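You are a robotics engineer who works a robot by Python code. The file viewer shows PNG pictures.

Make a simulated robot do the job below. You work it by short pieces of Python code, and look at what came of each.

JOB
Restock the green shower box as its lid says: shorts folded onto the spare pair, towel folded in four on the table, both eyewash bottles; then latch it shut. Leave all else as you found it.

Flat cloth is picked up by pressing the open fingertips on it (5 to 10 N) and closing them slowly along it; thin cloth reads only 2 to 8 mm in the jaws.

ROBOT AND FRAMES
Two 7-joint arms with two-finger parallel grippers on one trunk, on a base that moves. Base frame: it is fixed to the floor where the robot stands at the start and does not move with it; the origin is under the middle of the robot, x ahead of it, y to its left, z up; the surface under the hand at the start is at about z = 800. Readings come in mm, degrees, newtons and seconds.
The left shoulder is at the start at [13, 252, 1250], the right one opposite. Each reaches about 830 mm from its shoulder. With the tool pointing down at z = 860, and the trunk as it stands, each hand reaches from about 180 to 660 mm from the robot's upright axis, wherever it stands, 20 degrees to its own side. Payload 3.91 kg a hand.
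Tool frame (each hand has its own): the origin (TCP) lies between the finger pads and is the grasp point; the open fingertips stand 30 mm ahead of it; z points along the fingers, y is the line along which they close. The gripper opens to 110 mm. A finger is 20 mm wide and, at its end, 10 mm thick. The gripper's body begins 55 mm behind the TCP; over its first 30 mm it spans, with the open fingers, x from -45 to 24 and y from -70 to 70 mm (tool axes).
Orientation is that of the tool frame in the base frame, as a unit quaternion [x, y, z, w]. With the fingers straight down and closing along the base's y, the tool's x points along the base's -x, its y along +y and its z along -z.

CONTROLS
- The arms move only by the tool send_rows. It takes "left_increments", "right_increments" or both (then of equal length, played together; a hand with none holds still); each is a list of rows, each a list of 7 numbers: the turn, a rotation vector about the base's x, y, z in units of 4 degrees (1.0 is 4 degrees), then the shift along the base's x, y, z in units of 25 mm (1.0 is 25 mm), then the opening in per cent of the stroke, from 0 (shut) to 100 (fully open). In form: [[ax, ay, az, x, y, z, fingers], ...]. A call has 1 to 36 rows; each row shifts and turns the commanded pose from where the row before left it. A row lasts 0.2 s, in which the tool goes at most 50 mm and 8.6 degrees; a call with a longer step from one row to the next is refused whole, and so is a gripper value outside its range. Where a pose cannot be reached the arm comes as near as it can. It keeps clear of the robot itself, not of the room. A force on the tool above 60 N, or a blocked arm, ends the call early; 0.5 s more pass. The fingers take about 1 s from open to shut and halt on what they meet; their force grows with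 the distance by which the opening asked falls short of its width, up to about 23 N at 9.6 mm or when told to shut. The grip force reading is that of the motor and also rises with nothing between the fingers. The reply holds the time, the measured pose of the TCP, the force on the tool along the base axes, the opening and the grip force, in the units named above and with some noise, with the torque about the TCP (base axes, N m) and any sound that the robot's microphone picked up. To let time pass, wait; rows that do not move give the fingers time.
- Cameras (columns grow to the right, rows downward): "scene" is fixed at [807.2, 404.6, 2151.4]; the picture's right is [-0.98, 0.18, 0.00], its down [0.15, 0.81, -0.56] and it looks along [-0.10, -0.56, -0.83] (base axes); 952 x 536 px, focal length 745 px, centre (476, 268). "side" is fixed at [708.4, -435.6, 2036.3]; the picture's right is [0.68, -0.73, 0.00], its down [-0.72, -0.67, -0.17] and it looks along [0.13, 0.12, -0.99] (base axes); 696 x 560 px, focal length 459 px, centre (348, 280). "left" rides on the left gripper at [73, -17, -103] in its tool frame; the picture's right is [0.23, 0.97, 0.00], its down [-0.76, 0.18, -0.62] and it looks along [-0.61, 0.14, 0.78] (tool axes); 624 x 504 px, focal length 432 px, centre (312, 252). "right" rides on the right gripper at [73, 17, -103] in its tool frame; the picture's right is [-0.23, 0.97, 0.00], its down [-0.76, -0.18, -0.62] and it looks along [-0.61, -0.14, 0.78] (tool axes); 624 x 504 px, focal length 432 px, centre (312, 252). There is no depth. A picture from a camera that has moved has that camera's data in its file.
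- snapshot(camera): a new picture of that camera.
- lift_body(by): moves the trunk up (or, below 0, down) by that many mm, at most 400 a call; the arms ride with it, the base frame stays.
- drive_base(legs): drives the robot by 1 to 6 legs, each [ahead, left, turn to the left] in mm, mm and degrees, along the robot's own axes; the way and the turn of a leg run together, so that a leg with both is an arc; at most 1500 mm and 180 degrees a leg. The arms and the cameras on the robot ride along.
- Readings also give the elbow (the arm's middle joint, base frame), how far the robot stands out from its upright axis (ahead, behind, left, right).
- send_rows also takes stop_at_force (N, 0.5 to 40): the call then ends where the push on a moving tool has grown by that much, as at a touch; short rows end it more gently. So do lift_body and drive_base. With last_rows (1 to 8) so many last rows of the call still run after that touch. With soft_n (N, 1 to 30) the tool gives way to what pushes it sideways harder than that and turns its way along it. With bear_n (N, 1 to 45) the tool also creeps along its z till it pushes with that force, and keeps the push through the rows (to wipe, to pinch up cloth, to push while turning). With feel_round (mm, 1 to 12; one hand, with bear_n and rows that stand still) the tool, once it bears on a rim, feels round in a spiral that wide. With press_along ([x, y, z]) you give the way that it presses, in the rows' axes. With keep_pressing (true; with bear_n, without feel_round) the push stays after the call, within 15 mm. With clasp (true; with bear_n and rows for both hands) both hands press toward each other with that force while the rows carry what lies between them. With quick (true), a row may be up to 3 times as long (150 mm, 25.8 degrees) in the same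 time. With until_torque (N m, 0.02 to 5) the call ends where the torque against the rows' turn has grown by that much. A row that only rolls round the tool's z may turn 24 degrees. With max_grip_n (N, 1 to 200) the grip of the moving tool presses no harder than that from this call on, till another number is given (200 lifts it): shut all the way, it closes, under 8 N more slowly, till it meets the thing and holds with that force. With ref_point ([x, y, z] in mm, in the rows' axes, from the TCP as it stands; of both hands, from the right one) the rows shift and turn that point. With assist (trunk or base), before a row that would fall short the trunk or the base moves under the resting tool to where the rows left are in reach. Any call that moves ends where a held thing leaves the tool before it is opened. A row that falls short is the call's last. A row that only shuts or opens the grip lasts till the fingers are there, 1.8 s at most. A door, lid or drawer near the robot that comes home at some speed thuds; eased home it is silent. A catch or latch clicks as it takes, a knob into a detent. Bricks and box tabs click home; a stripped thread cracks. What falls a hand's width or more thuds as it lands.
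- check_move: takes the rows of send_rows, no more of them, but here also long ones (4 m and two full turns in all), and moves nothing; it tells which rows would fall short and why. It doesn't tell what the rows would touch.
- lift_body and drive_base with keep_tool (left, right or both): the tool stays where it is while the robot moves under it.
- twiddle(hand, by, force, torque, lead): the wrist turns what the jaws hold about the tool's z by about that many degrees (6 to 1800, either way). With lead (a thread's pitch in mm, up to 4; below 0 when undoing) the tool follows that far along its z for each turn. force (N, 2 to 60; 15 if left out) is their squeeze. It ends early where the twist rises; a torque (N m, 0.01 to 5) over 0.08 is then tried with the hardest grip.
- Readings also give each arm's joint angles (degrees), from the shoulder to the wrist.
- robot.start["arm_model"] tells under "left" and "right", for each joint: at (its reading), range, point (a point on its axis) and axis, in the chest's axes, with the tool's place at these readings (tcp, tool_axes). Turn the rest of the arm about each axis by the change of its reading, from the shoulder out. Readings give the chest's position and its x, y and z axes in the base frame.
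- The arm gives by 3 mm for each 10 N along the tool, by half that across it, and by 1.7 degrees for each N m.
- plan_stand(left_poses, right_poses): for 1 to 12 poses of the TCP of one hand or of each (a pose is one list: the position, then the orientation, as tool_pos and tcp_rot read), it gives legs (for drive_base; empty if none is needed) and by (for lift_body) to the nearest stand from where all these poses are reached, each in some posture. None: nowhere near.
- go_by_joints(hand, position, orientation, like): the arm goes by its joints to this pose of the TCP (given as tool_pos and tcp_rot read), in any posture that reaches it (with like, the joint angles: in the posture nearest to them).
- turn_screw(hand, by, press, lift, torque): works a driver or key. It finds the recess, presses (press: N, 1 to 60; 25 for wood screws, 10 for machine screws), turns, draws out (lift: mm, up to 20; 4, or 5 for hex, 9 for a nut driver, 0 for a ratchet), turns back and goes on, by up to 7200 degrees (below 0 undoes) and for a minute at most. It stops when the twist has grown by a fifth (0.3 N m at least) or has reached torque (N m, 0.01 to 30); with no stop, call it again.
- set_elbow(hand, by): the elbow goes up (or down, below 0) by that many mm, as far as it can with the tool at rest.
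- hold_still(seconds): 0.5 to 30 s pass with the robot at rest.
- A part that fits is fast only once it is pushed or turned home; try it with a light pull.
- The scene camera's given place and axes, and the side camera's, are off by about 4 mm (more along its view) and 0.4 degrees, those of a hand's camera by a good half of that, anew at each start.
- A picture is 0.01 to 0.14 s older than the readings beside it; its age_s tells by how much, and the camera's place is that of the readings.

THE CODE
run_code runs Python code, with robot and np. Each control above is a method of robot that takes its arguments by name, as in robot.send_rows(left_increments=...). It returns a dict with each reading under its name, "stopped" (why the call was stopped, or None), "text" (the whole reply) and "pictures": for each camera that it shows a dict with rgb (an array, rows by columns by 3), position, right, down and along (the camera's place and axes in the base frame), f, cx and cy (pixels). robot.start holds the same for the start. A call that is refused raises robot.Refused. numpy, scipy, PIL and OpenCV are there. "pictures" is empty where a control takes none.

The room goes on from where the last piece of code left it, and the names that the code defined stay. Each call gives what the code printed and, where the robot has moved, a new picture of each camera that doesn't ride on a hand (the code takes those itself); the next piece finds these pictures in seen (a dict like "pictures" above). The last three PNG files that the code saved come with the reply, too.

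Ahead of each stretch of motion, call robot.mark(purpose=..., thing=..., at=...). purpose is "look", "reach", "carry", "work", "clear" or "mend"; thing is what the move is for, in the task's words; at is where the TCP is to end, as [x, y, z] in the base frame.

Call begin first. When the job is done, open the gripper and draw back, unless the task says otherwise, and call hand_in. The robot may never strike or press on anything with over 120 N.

Request:
begin()

```text
The code runs in /workdir/runs/start0.
clock: 0.0
left_tool_pos: [490.8, -10.7, 984.9]
left_tcp_rot: [-0.001, 1.0, -0.001, 0.004]
left_wrist_force: [0.0, 0.0, 0.0]
left_moment: [0.0, 0.0, 0.0]
left_grip_width: 109.9
left_grip_force: 0.2
left_joint angles: [85.9, 6.2, -82.4, 73.4, -105.3, 91.4, -113.9]
left_elbow: [338.1, 257.9, 1174.0]
right_tool_pos: [291.1, -406.6, 1014.7]
right_tcp_rot: [-0.001, 1.0, -0.002, 0.002]
right_wrist_force: [0.0, 0.0, 0.0]
right_moment: [0.0, 0.0, 0.0]
right_grip_width: 109.9
right_grip_force: 0.0
right_joint angles: [-3.6, 88.9, 4.7, 131.1, 83.0, -84.0, 41.2]
right_elbow: [41.0, -584.9, 1240.1]
trunk travel left (down, up): [-503.0, 11.0]
robot x, y, heading: [-1.4, 3.2, -0.4]
stands out: [540.0, 280.0, 320.0, 650.0]
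chest position: [-6.7, 0.2, 1253.9]
chest axes: [[0.9852, 0.0, -0.1714], [0.0, 1.0, 0.0], [0.1714, 0.0, 0.9852]]
at 0 s; pictures: scene, side
```

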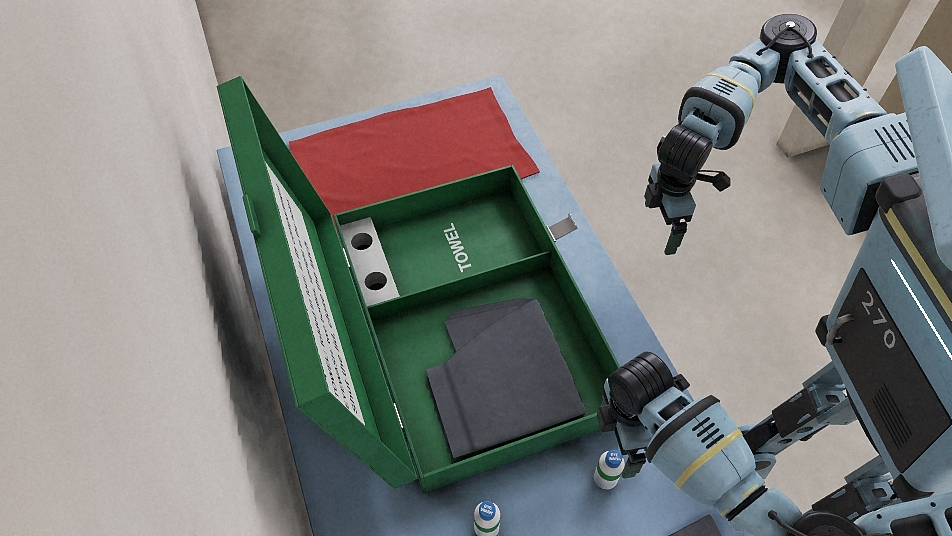

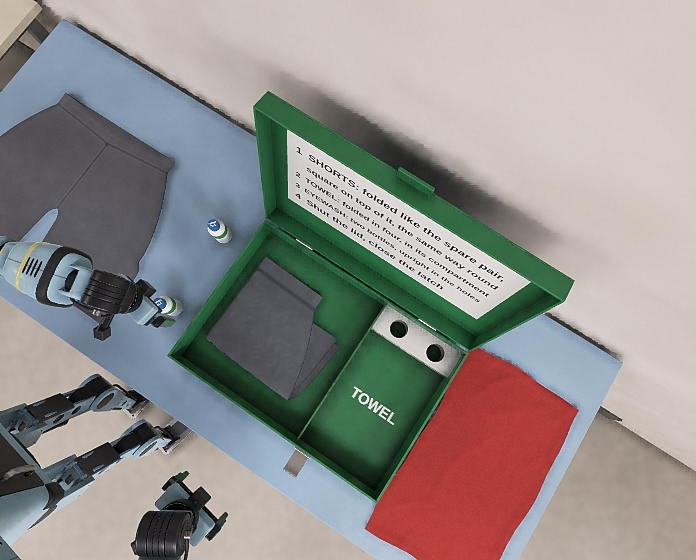

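```python
from PIL import Image
import cv2, json
print(robot.start.keys())
for k,v in robot.start.items():
    if k not in('pictures','text'): print(k, v)
P0=robot.start['pictures']
for k,v in P0.items():
    print(k,{a:(b if a!='rgb' else b.shape) for a,b in v.items()})
def save(p,name,box=None,s=2):
    im=Image.fromarray(p['rgb'] if isinstance(p,dict) else p)
    if box: im=im.crop(box)
    im=im.resize((int(im.width*s),int(im.height*s)),Image.LANCZOS); im.save(name)
L=robot.snapshot(camera='left'); R=robot.snapshot(camera='right')
print(L.keys())
save(P0['side'],'side.png',s=2.2)
save(L['pictures']['left'],'l.png',s=1.5); save(R['pictures']['right'],'r.png',s=1.5)
```

```text
dict_keys(['stopped', 'text', 'clock', 'left_tool_pos', 'left_tcp_rot', 'left_wrist_force', 'left_moment', 'left_grip_width', 'left_grip_force', 'left_joint angles', 'left_elbow', 'right_tool_pos', 'right_tcp_rot', 'right_wrist_force', 'right_moment', 'right_grip_width', 'right_grip_force', 'right_joint angles', 'right_elbow', 'trunk travel left (down, up)', 'robot x, y, heading', 'stands out', 'chest position', 'chest axes', 'pictures', 'arm_model'])
stopped None
clock 0.0
left_tool_pos [490.8, -10.7, 984.9]
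left_tcp_rot [-0.001, 1.0, -0.001, 0.004]
left_wrist_force [0.0, 0.0, 0.0]
left_moment [0.0, 0.0, 0.0]
left_grip_width 109.9
left_grip_force 0.2
left_joint angles [85.9, 6.2, -82.4, 73.4, -105.3, 91.4, -113.9]
left_elbow [338.1, 257.9, 1174.0]
right_tool_pos [291.1, -406.6, 1014.7]
right_tcp_rot [-0.001, 1.0, -0.002, 0.002]
right_wrist_force [0.0, 0.0, 0.0]
right_moment [0.0, 0.0, 0.0]
right_grip_width 109.9
right_grip_force 0.0
right_joint angles [-3.6, 88.9, 4.7, 131.1, 83.0, -84.0, 41.2]
right_elbow [41.0, -584.9, 1240.1]
trunk travel left (down, up) [-503.0, 11.0]
robot x, y, heading [-1.4, 3.2, -0.4]
stands out [540.0, 280.0, 320.0, 650.0]
chest position [-6.7, 0.2, 1253.9]
chest axes [[0.9852, 0.0, -0.1714], [0.0, 1.0, 0.0], [0.1714, 0.0, 0.9852]]
arm_model {'left': {'at': [85.9, 6.21, -82.39, 73.37, -105.33, 91.45, -113.89], 'range': [[-66.0, 170.0], [-23.0, 147.0], [-147.0, 147.0], [2.0, 144.0], [-164.0, 164.0], [-115.0, 115.0], [-172.0, 172.0]], 'point': [[20.0, 182.0, 0.0], [20.0, 252.0, 0.0], [119.0, 262.8, -7.1], [353.5, 258.4, -19.9], [419.9, 180.3, -13.3], [502.5, -10.5, 7.4], [512.3, -10.6, -46.7]], 'axis': [[0.0, -1.0, 0.0], [0.0714, 0.0, 0.9974], [-0.9916, -0.1082, 0.071], [-0.0565, -0.1317, -0.9897], [-0.3954, 0.9132, -0.0989], [0.8991, 0.4068, 0.1616], [-0.1778, 0.002, 0.9841]], 'slides': [False, False, False, False, False, False, False], 'tcp': [536.3, -10.9, -179.6], 'tool_axes': [[-0.9841, -0.0021, -0.1778], [-0.0017, 1.0, -0.0023], [0.1778, -0.002, -0.9841]]}, 'right': {'at': [-3.61, 88.91, 4.73, 131.12, 83.04, -84.05, 41.23], 'range': [[-66.0, 170.0], [-23.0, 147.0], [-147.0, 147.0], [2.0, 144.0], [-164.0, 164.0], [-115.0, 115.0], [-172.0, 172.0]], 'point': [[20.0, -182.0, 0.0], [20.0, -252.0, 0.0], [19.9, -351.8, -1.9], [49.6, -584.8, -5.7], [143.4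, -542.9, -3.1], [300.9, -405.8, 2.6], [310.6, -406.0, -51.6]], 'axis': [[0.0, -1.0, 0.0], [-0.998, 0.0, 0.063], [-0.0012, -0.9998, -0.019], [-0.0195, -0.019, 0.9996], [0.754, 0.6563, 0.0272], [0.6494, -0.751, 0.1197], [0.1766, -0.0041, -0.9843]], 'slides': [False, False, False, False, False, False, False], 'tcp': [334.5, -406.6, -184.5], 'tool_axes': [[-0.9843, -0.0017, -0.1766], [-0.001, 1.0, -0.0044], [0.1766, -0.0041, -0.9843]]}}
scene {'position': array([ 807.2,  404.6, 2151.4]), 'right': array([-0.9838,  0.1795,  0.    ]), 'down': array([ 0.1481,  0.8118, -0.5649]), 'along': array([-0.1014, -0.5557, -0.8252]), 'f': 745.0, 'cx': 476.0, 'cy': 268.0, 'age_s': 0.091, 'rgb': (536, 952, 3)}
right {'position': array([ 218.4, -389. , 1117.5]), 'right': array([ 0.2278,  0.9737, -0.002 ]), 'down': array([ 0.7582, -0.1761,  0.6277]), 'along': array([ 0.6108, -0.1446, -0.7784]), 'f': 432.1, 'cx': 312.0, 'cy': 252.0, 'age_s': 0.11, 'rgb': (504, 624, 3)}
left {'position': array([ 416.7,  -28.6, 1088.6]), 'right': array([-0.2271,  0.9739, -0.0027]), 'down': array([0.7575, 0.1783, 0.6281]), 'along': array([ 0.6122,  0.1406, -0.7782]), 'f': 432.1, 'cx': 312.0, 'cy': 252.0, 'age_s': 0.117, 'rgb': (504, 624, 3)}
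side {'position': array([ 708.4, -435.6, 2036.3]), 'right': array([ 0.6839, -0.7295,  0.    ]), 'down': array([-0.7187, -0.6738, -0.1718]), 'along': array([ 0.1254,  0.1175, -0.9851]), 'f': 459.1, 'cx': 348.0, 'cy': 280.0, 'age_s': 0.09, 'rgb': (560, 696, 3)}
dict_keys(['stopped', 'text', 'taken', 'pictures'])
at 0 s; pictures: side.png, l.png, r.png
```

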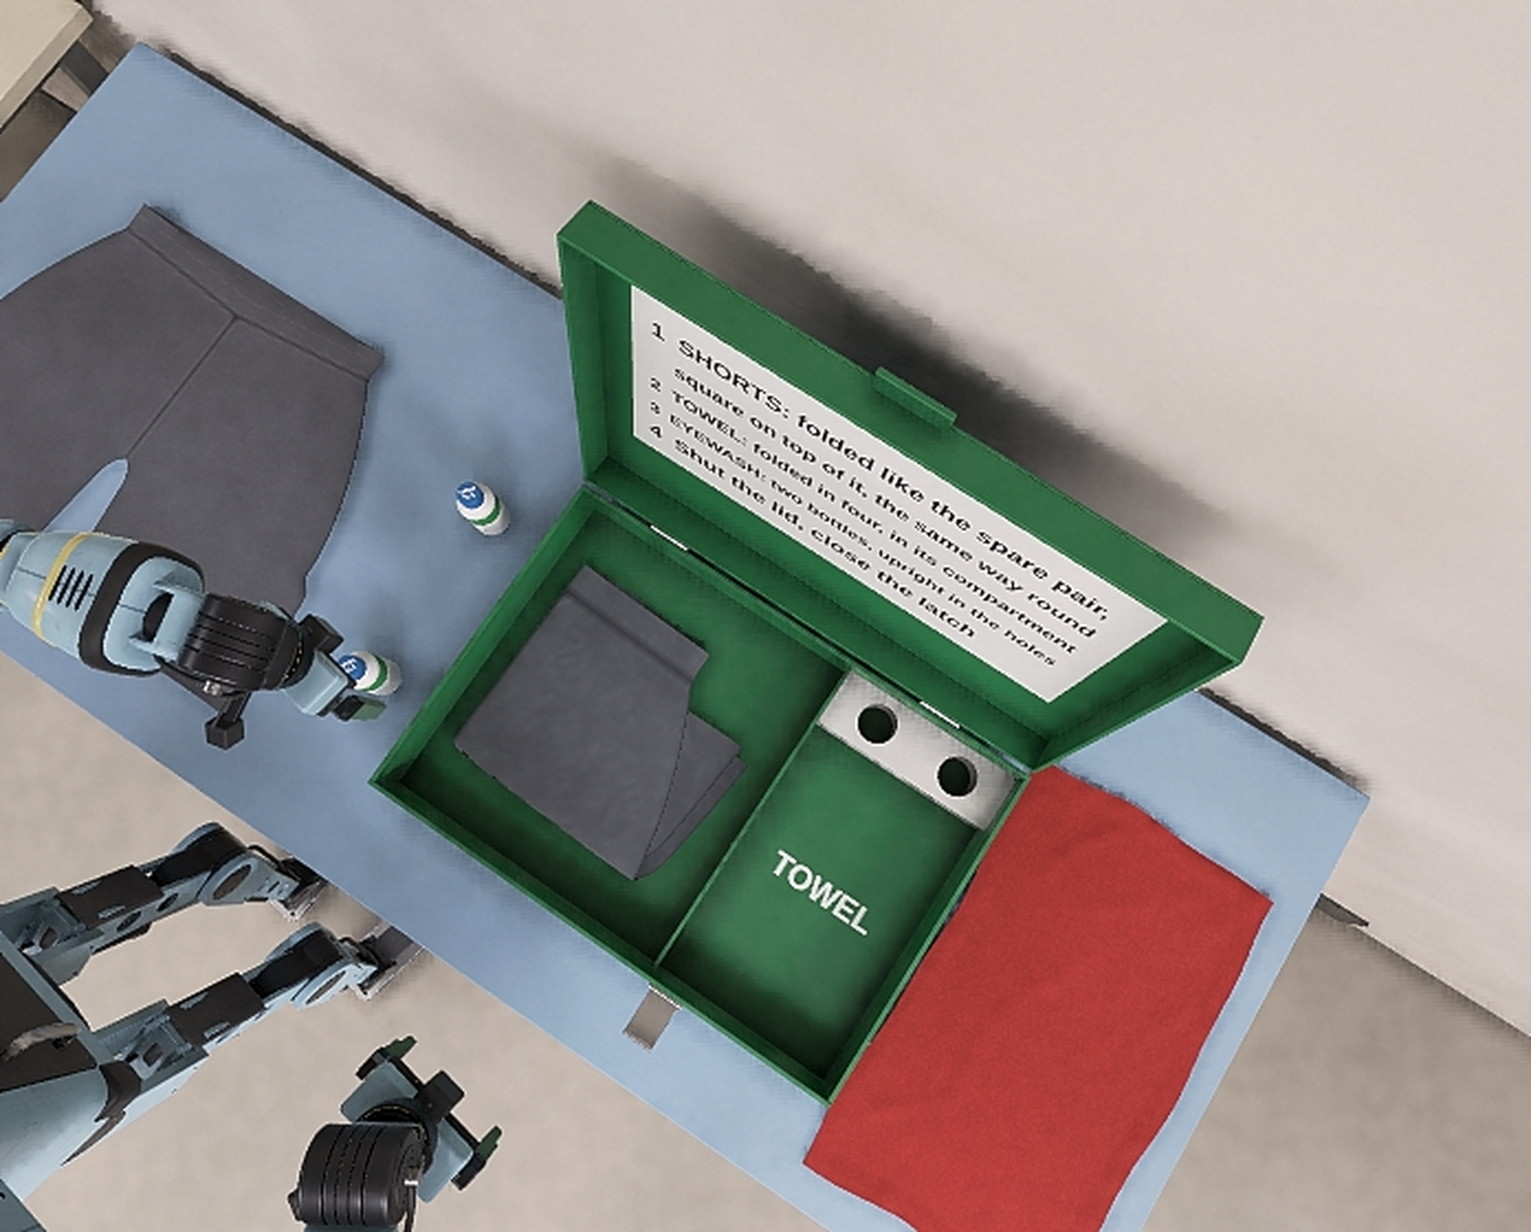

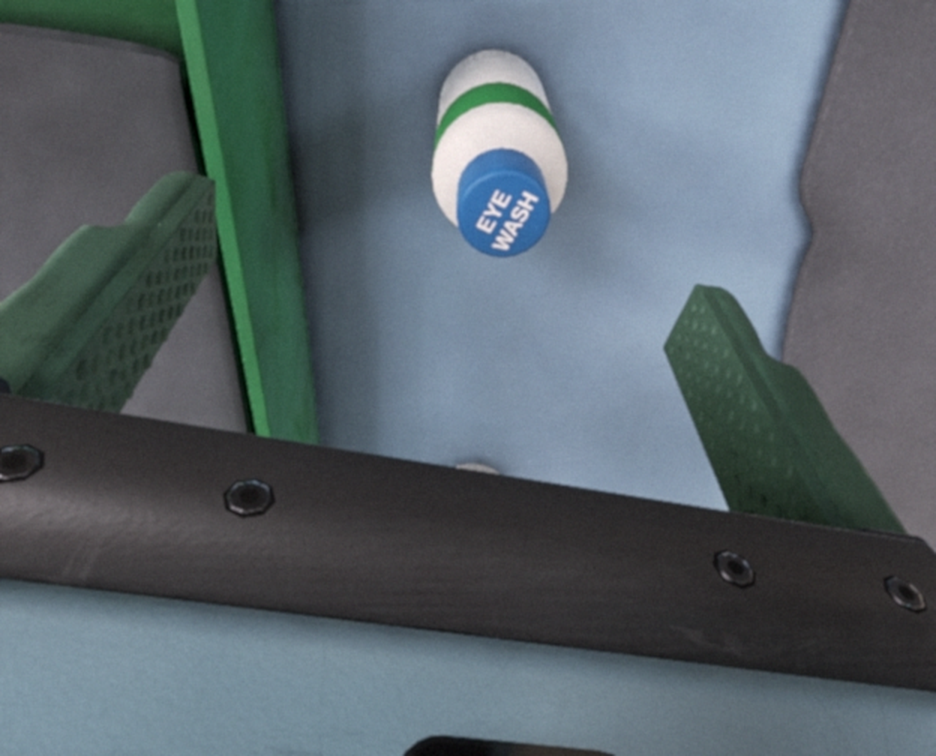

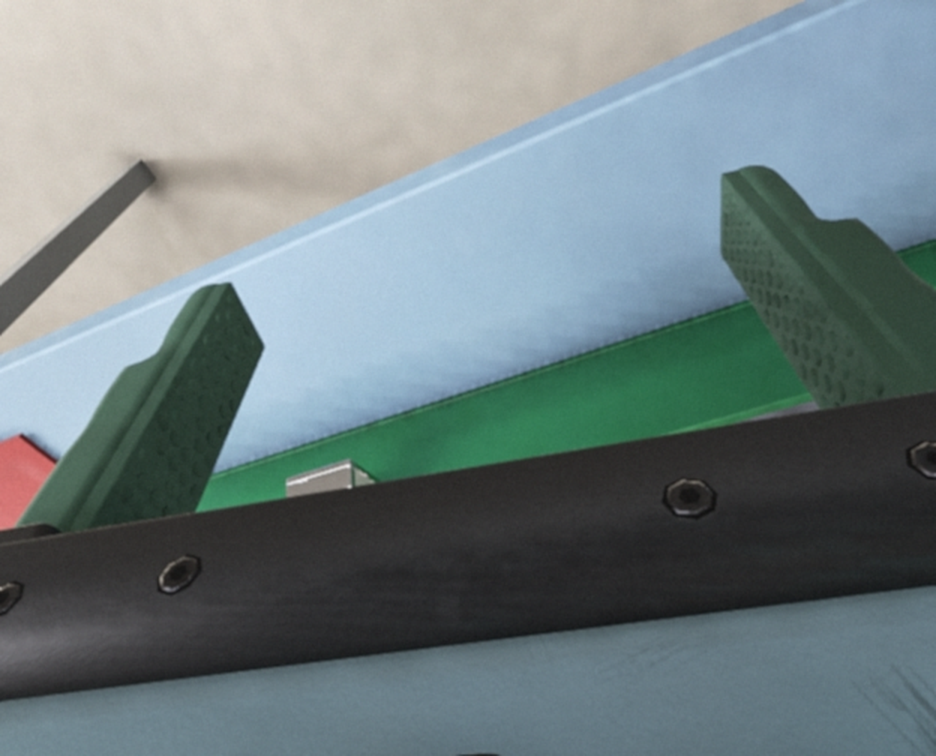

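```python
from scipy.spatial.transform import Rotation as Rot
from PIL import ImageDraw
def ray(p,u,v):
    d=p['along']+p['right']*(u-p['cx'])/p['f']+p['down']*(v-p['cy'])/p['f']; return np.array(p['position'],float),d/np.linalg.norm(d)
def onz(p,u,v,z):
    o,d=ray(p,u,v); return o+d*(z-o[2])/d[2]
def proj(p,X):
    X=np.asarray(X,float)-p['position']; z=X@p['along']
    return np.stack([p['cx']+p['f']*(X@p['right'])/z,p['cy']+p['f']*(X@p['down'])/z],-1)
def tri(*obs):
    A=np.zeros((3,3));b=np.zeros(3);rs=[]
    for p,u,v in obs:
        o,d=ray(p,u,v);M=np.eye(3)-np.outer(d,d);A+=M;b+=M@o;rs.append((o,M))
    X=np.linalg.solve(A,b);return X.round(1),[round(float(np.linalg.norm(M@(X-o))),1) for o,M in rs]
def ortho(p,z,xr,yr,s=1.0,name=None,grid=50,gain=1.0):
    # up = +x, left = +y
    xs=np.arange(xr[1],xr[0],-1/s);ys=np.arange(yr[1],yr[0],-1/s)
    X,Y=np.meshgrid(xs,ys,indexing='ij');uv=proj(p,np.stack([X,Y,np.full_like(X,z)],-1)).astype(np.float32)
    im=cv2.remap(p['rgb'],uv[...,0]-0.5,uv[...,1]-0.5,cv2.INTER_CUBIC)
    im=Image.fromarray(np.clip(im.astype(float)*gain,0,255).astype(np.uint8));d=ImageDraw.Draw(im,'RGBA')
    if grid:
        for x in range(int(np.ceil(xr[0]/grid))*grid,int(xr[1]),grid):
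            r=(xr[1]-x)*s;d.line([(0,r),(im.width,r)],fill=(255,255,0,70));d.text((2,r),str(x),fill=(255,255,0,255))
        for y in range(int(np.ceil(yr[0]/grid))*grid,int(yr[1]),grid):
            c=(yr[1]-y)*s;d.line([(c,0),(c,im.height)],fill=(255,255,0,70));d.text((c+2,2),str(y),fill=(255,255,0,255))
    if name: im.save(name)
    return im
ortho(P0['side'],800,(150,1150),(-1100,800),0.9,'o1.png',100)
ortho(P0['scene'],800,(150,1150),(-1100,800),0.9,'o2.png',100)
save(P0['scene'],'scene.png',(200,50,720,536),3)
```

```text
at 0 s; pictures: o1.png, o2.png, scene.png
```

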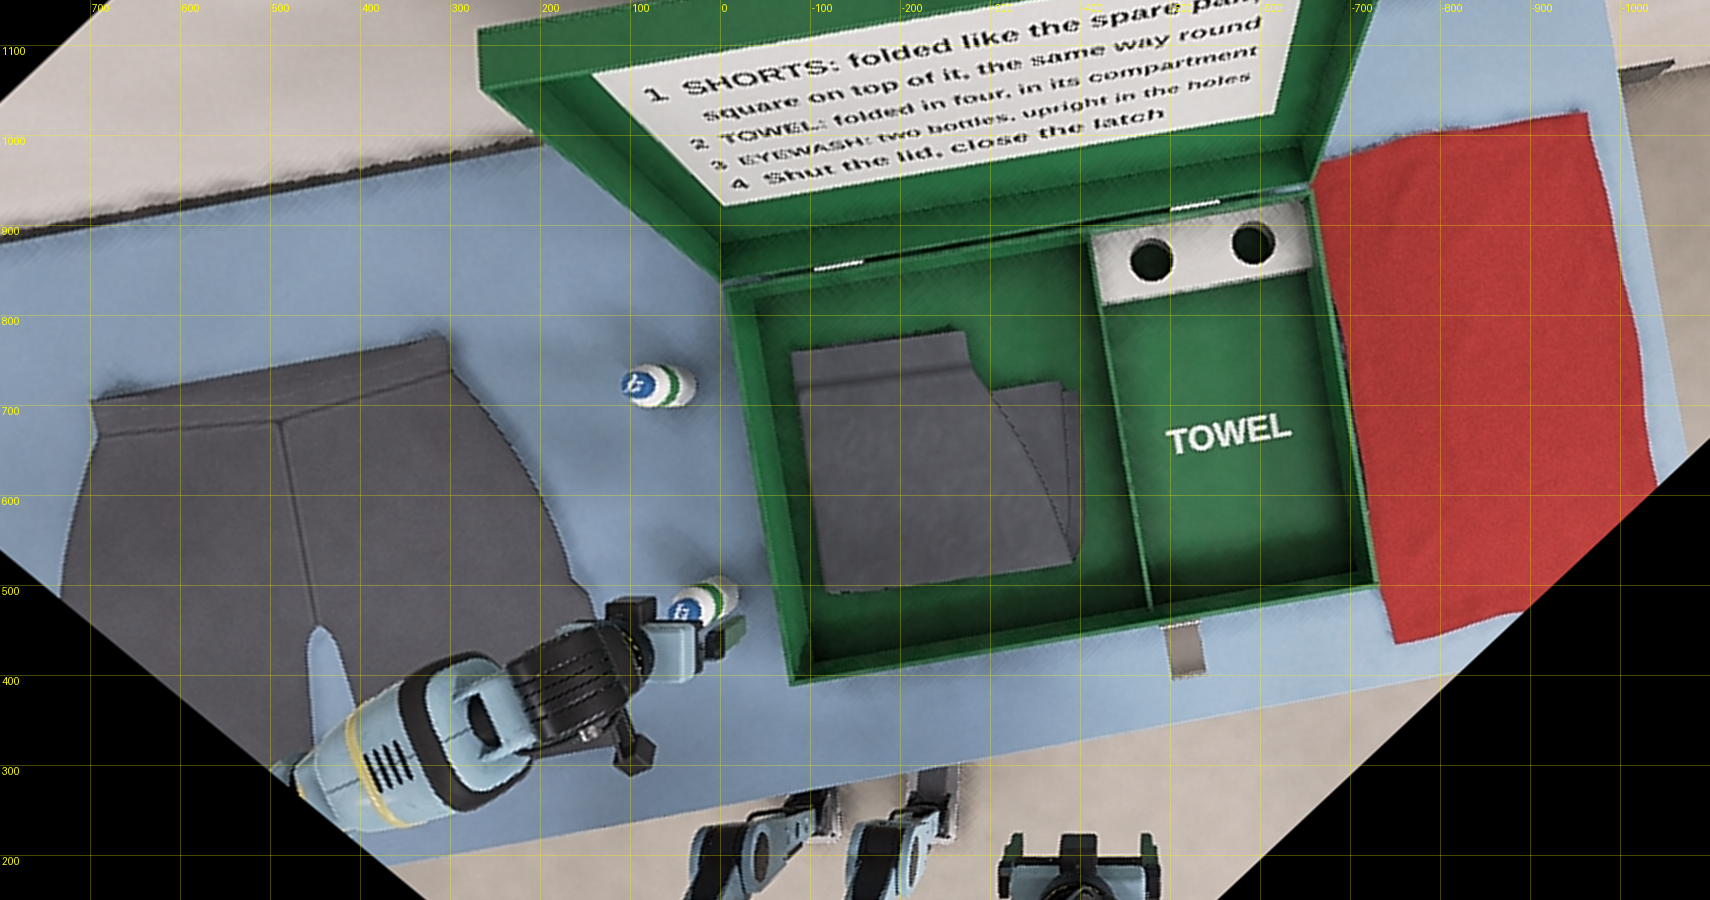

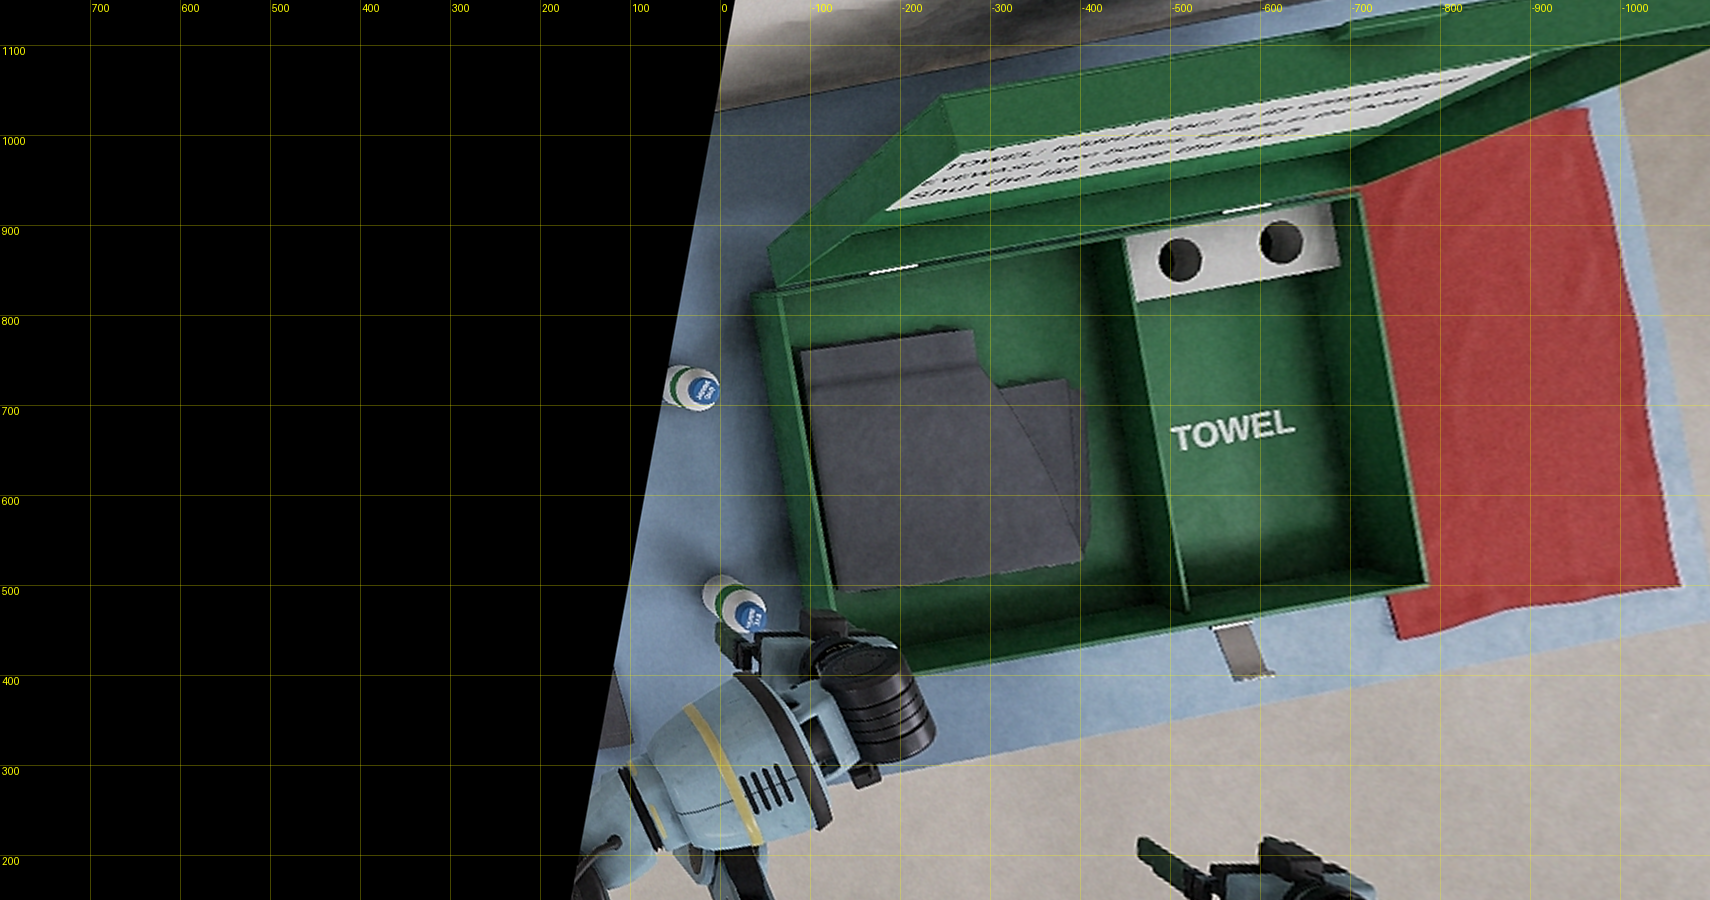

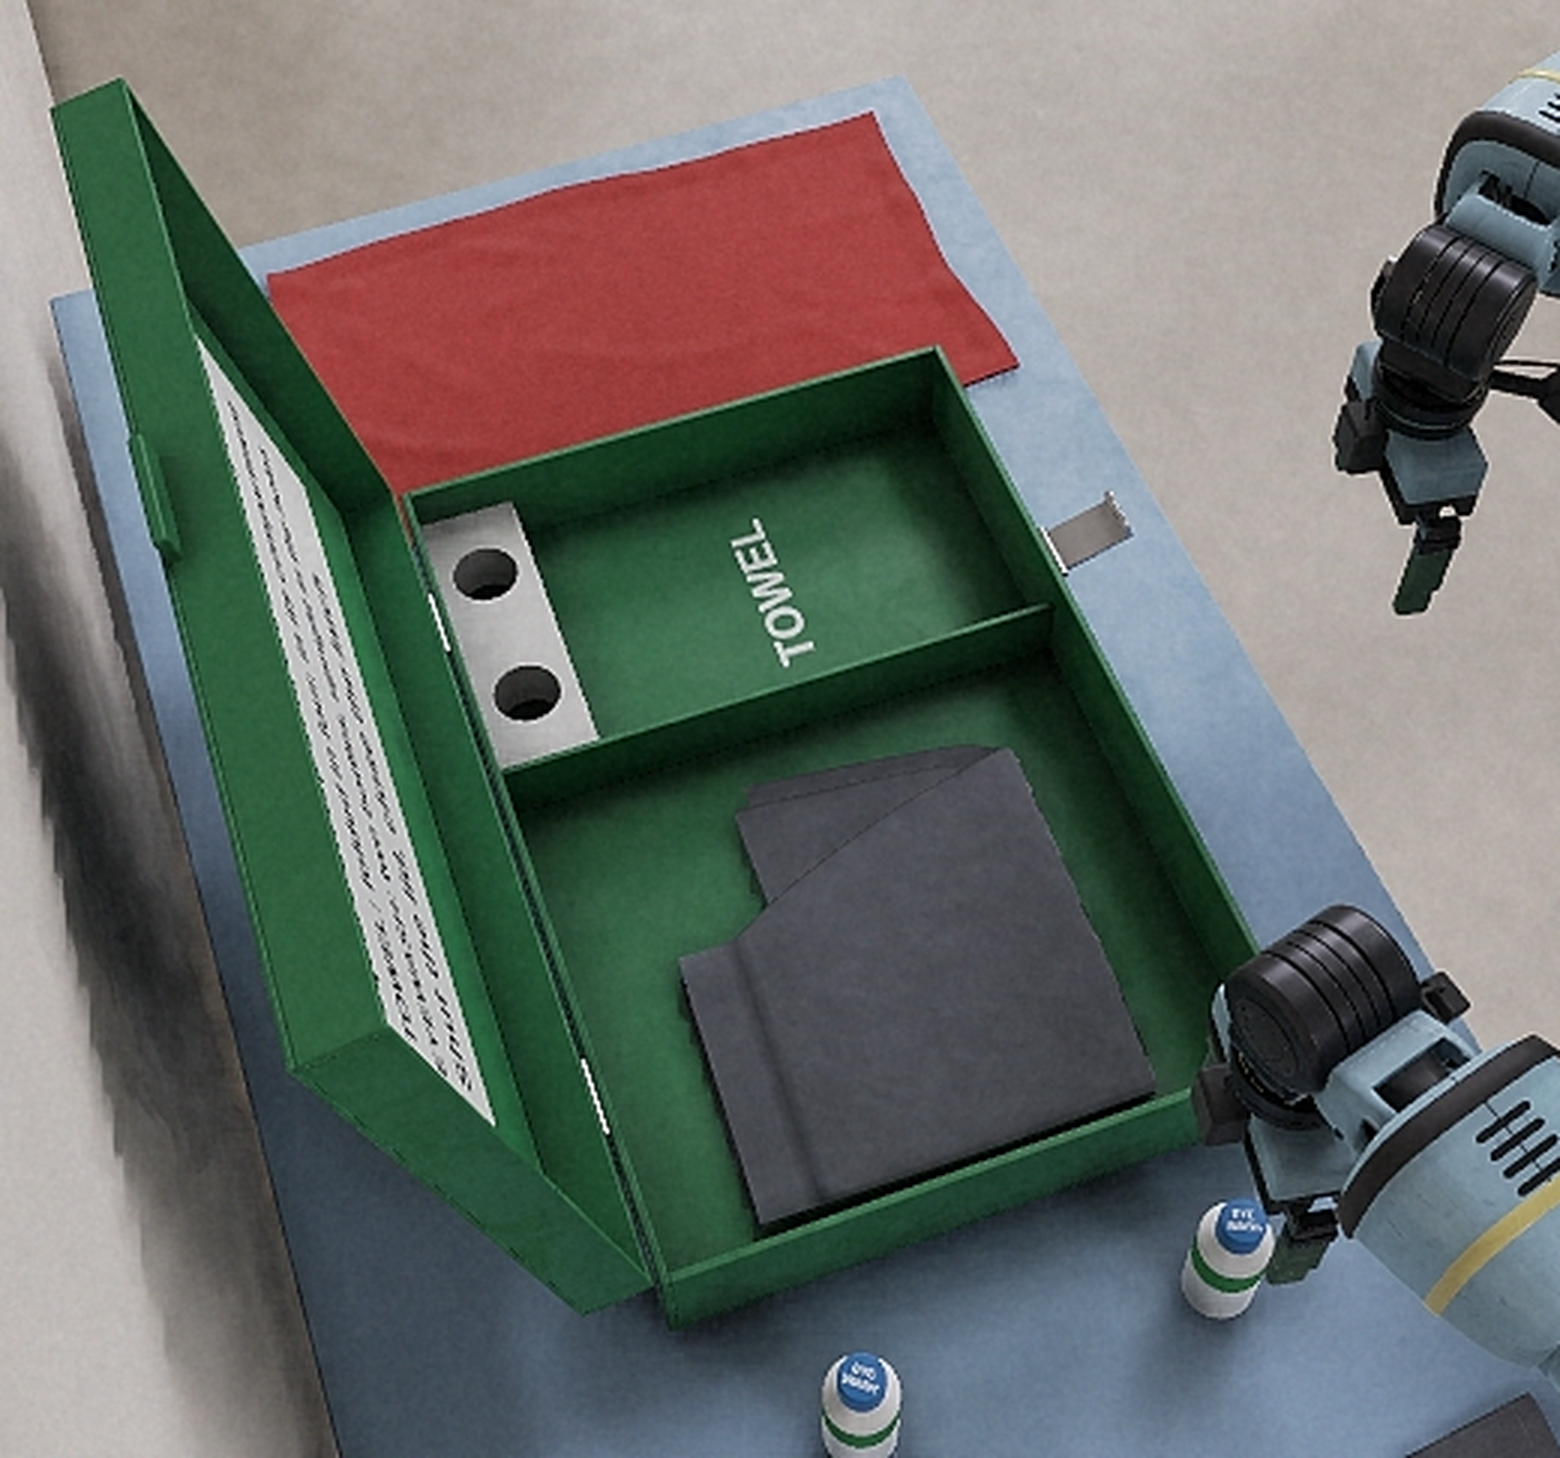

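```python
SC=P0['scene'];SD=P0['side']
def sc(u,v): return (SC,200+u/3,50+v/3)
def sd(u,v): return (SD,u/2.2,v/2.2)
pts={'rimNR':(sc(940,346),sd(830,1104)),'rimFR':(sc(403,495),sd(1030,775)),'rimFL':(sc(665,1280),sd(585,487)),
'lidRin':(sc(122,78),sd(1243,663)),'lidRout':(sc(51,108),sd(1264,619)),'lidLin':(sc(388,1025),sd(557,238)),'lidLout':(sc(290,1070),sd(590,201)),
'holeR':(sc(485,574),sd(957,776)),'holeL':(sc(527,692),sd(877,724)),
'capFar':(sc(862,1376),sd(469,494)),'capNear':(sc(1243,1222),sd(349,666)),
'towFR':(sc(268,274),sd(1272,904)),'towNL':(sc(1019,366),sd(804,1163)),'tabFR':(sc(50,301),sd(1370,798)),
'spWL':(sc(762,1226),sd(586,565)),'spWR':(sc(679,960),sd(707,652)),'spNL':(sc(1156,1092),sd(455,745)),'spNR':(sc(1015,752),sd(636,879)),'spHem':(sc(737,815),sd(738,745)),
'divN':(sc(1052,607),sd(657,968)),'foamNL':(sc(598,738),sd(817,722)),'foamNR':(sc(512,503),sd(980,829)),
'latchHL':(sc(1066,572),sd(650,988)),'latchHR':(sc(1043,531),sd(681,1007)),'latchTL':(sc(1133,533),sd(624,1032)),'latchTR':(sc(1111,494),sd(652,1049)),
'hingeL':(sc(596,1096),sd(670,537)),'hingeR':(sc(439,622),sd(939,715))}
W={}
for k,o in pts.items():
    W[k],e=tri(*o);print(k,W[k],e)
for a,b in [('rimFL','rimFR'),('lidLin','lidRin'),('holeL','holeR'),('hingeL','hingeR')]:
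    d=W[b]-W[a];print(a,b,np.degrees(np.arctan2(d[0],-d[1])),np.linalg.norm(d))
d=W['rimFR']-W['rimNR'];print(np.degrees(np.arctan2(d[1],d[0])),np.linalg.norm(d))
save(SC,'a.png',(535,200,595,250),14);save(SD,'b.png',(270,435,330,485),14);save(SD,'c.png',(385,155,445,205),14)
```

```text
rimNR [ 517.2 -709.5  887.1] [0.5, 0.5]
rimFR [ 927.3 -640.1  884.5] [1.2, 1.2]
rimFL [822.2 -35.7 883. ] [0.2, 0.2]
lidRin [1020.7 -629.3 1295. ] [2.2, 2.2]
lidRout [1062.3 -622.6 1285.3] [2.6, 2.6]
lidLin [ 913.5  -18.5 1298.2] [2.2, 2.2]
lidLout [ 956.6   -9.9 1289.3] [1.6, 1.6]
holeR [ 876.4 -585.5  849. ] [2.5, 2.5]
holeL [ 857.3 -477.3  850.1] [2.3, 2.3]
capFar [722.2  46.6 910.4] [0.6, 0.6]
capNear [4.913e+02 1.000e-01 9.116e+02] [0.5, 0.5]
towFR [1026.3 -962.8  800.3] [3.1, 3.1]
towNL [ 438.9 -750.   804.7] [2.1, 2.1]
tabFR [1208.6 -977.8  787.1] [2.0, 2.0]
spWL [759.1 -83.1 812.3] [0.5, 0.5]
spWR [ 783.2 -269.   819.4] [1.0, 1.0]
spNL [ 495.4 -125.   812.6] [1.7, 1.7]
spNR [ 528.8 -393.   809.3] [1.4, 1.4]
spHem [ 727.8 -373.5  815.8] [1.3, 1.3]
divN [ 483.7 -479.5  855.2] [0.2, 0.2]
foamNL [ 811.7 -424.7  859.2] [3.8, 3.8]
foamNR [ 849.6 -644.1  852.6] [3.3, 3.3]
latchHL [ 471.6 -487.6  884.3] [2.3, 2.3]
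latchHR [ 479.8 -525.8  884.5] [1.6, 1.6]
latchTL [ 424.  -497.5  905.2] [1.0, 1.0]
latchTR [ 432.5 -530.7  909.7] [0.4, 0.4]
hingeL [ 847.1 -153.   888.5] [0.6, 0.6]
hingeR [ 909.  -520.6  887.3] [2.9, 2.9]
rimFL rimFR 9.86460674660831 613.4717760418974
lidLin lidRin 9.95445836994278 620.1441122835885
holeL holeR 10.011000615458327 109.87838731980007
hingeL hingeR 9.558341506074123 372.7771586350216
9.604995198089277 415.9388536792396
at 0 s; pictures: a.png, b.png, c.png
```

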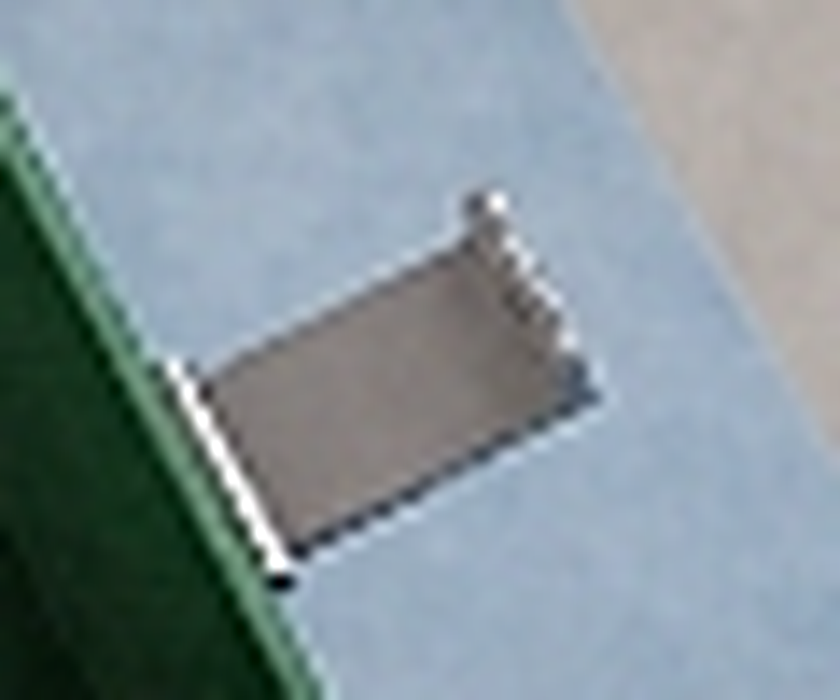

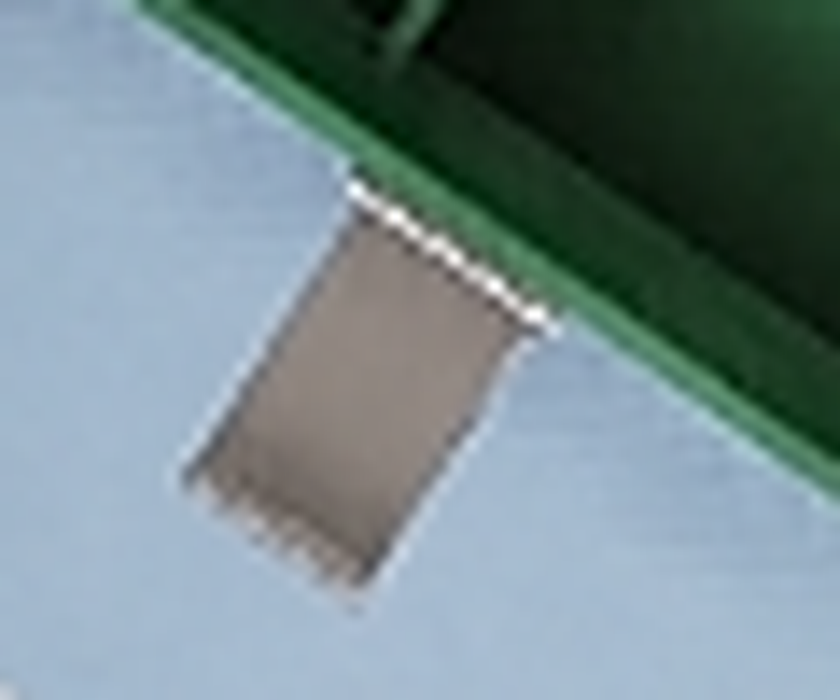

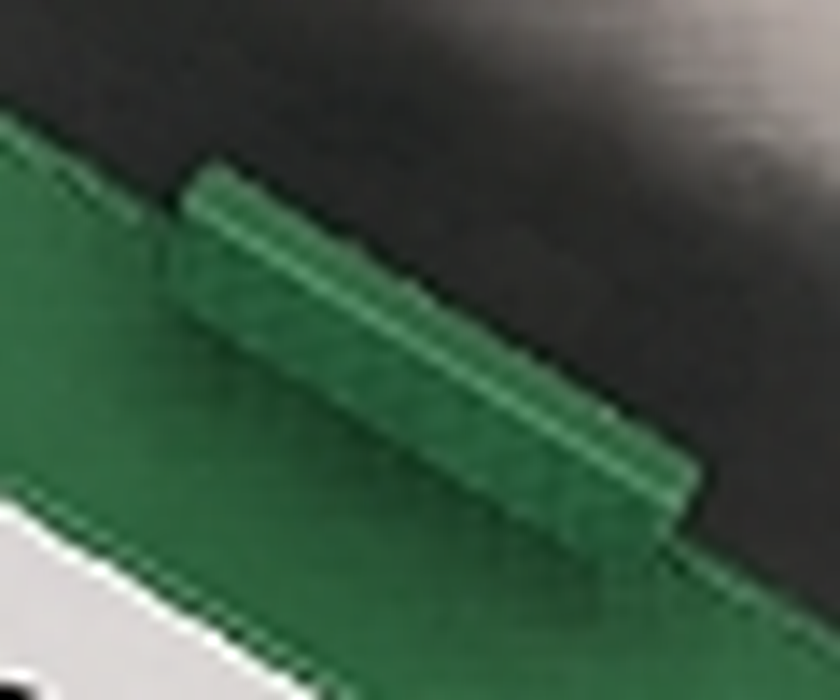

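```python
A=np.radians(9.8)
RT=Rot.from_euler('z',A).as_matrix()
def t2b(X): return np.asarray(X,float)@RT.T
def b2t(X): return np.asarray(X,float)@RT
def camT(p):
    q=dict(p)
    for k in('position','right','down','along'): q[k]=b2t(p[k])
    return q
for k in W: print(k,b2t(W[k]).round(0))
SCt,SDt=camT(SC),camT(SD)
ortho(SDt,800,(200,1000),(-150,750),1.8,'o1.png',50,1.2)
ortho(SDt,812,(300,900),(-900,-100),2,'o2.png',50,1.4)
ortho(SCt,801,(200,1050),(-1250,-650),1.6,'o3.png',50)
```

```text
rimNR [ 389. -787.  887.]
rimFR [ 805. -789.  884.]
rimFL [ 804. -175.  883.]
lidRin [ 899. -794. 1295.]
lidRout [ 941. -794. 1285.]
lidLin [ 897. -174. 1298.]
lidLout [ 941. -173. 1289.]
holeR [ 764. -726.  849.]
holeL [ 764. -616.  850.]
capFar [720. -77. 910.]
capNear [484. -84. 912.]
towFR [  847. -1123.   800.]
towNL [ 305. -814.  805.]
tabFR [ 1025. -1169.   787.]
spWL [ 734. -211.  812.]
spWR [ 726. -398.  819.]
spNL [ 467. -207.  813.]
spNR [ 454. -477.  809.]
spHem [ 654. -492.  816.]
divN [ 395. -555.  855.]
foamNL [ 728. -557.  859.]
foamNR [ 728. -779.  853.]
latchHL [ 382. -561.  884.]
latchHR [ 383. -600.  884.]
latchTL [ 333. -562.  905.]
latchTR [ 336. -597.  910.]
hingeL [ 809. -295.  888.]
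hingeR [ 807. -668.  887.]
at 0 s; pictures: o1.png, o2.png, o3.png
```

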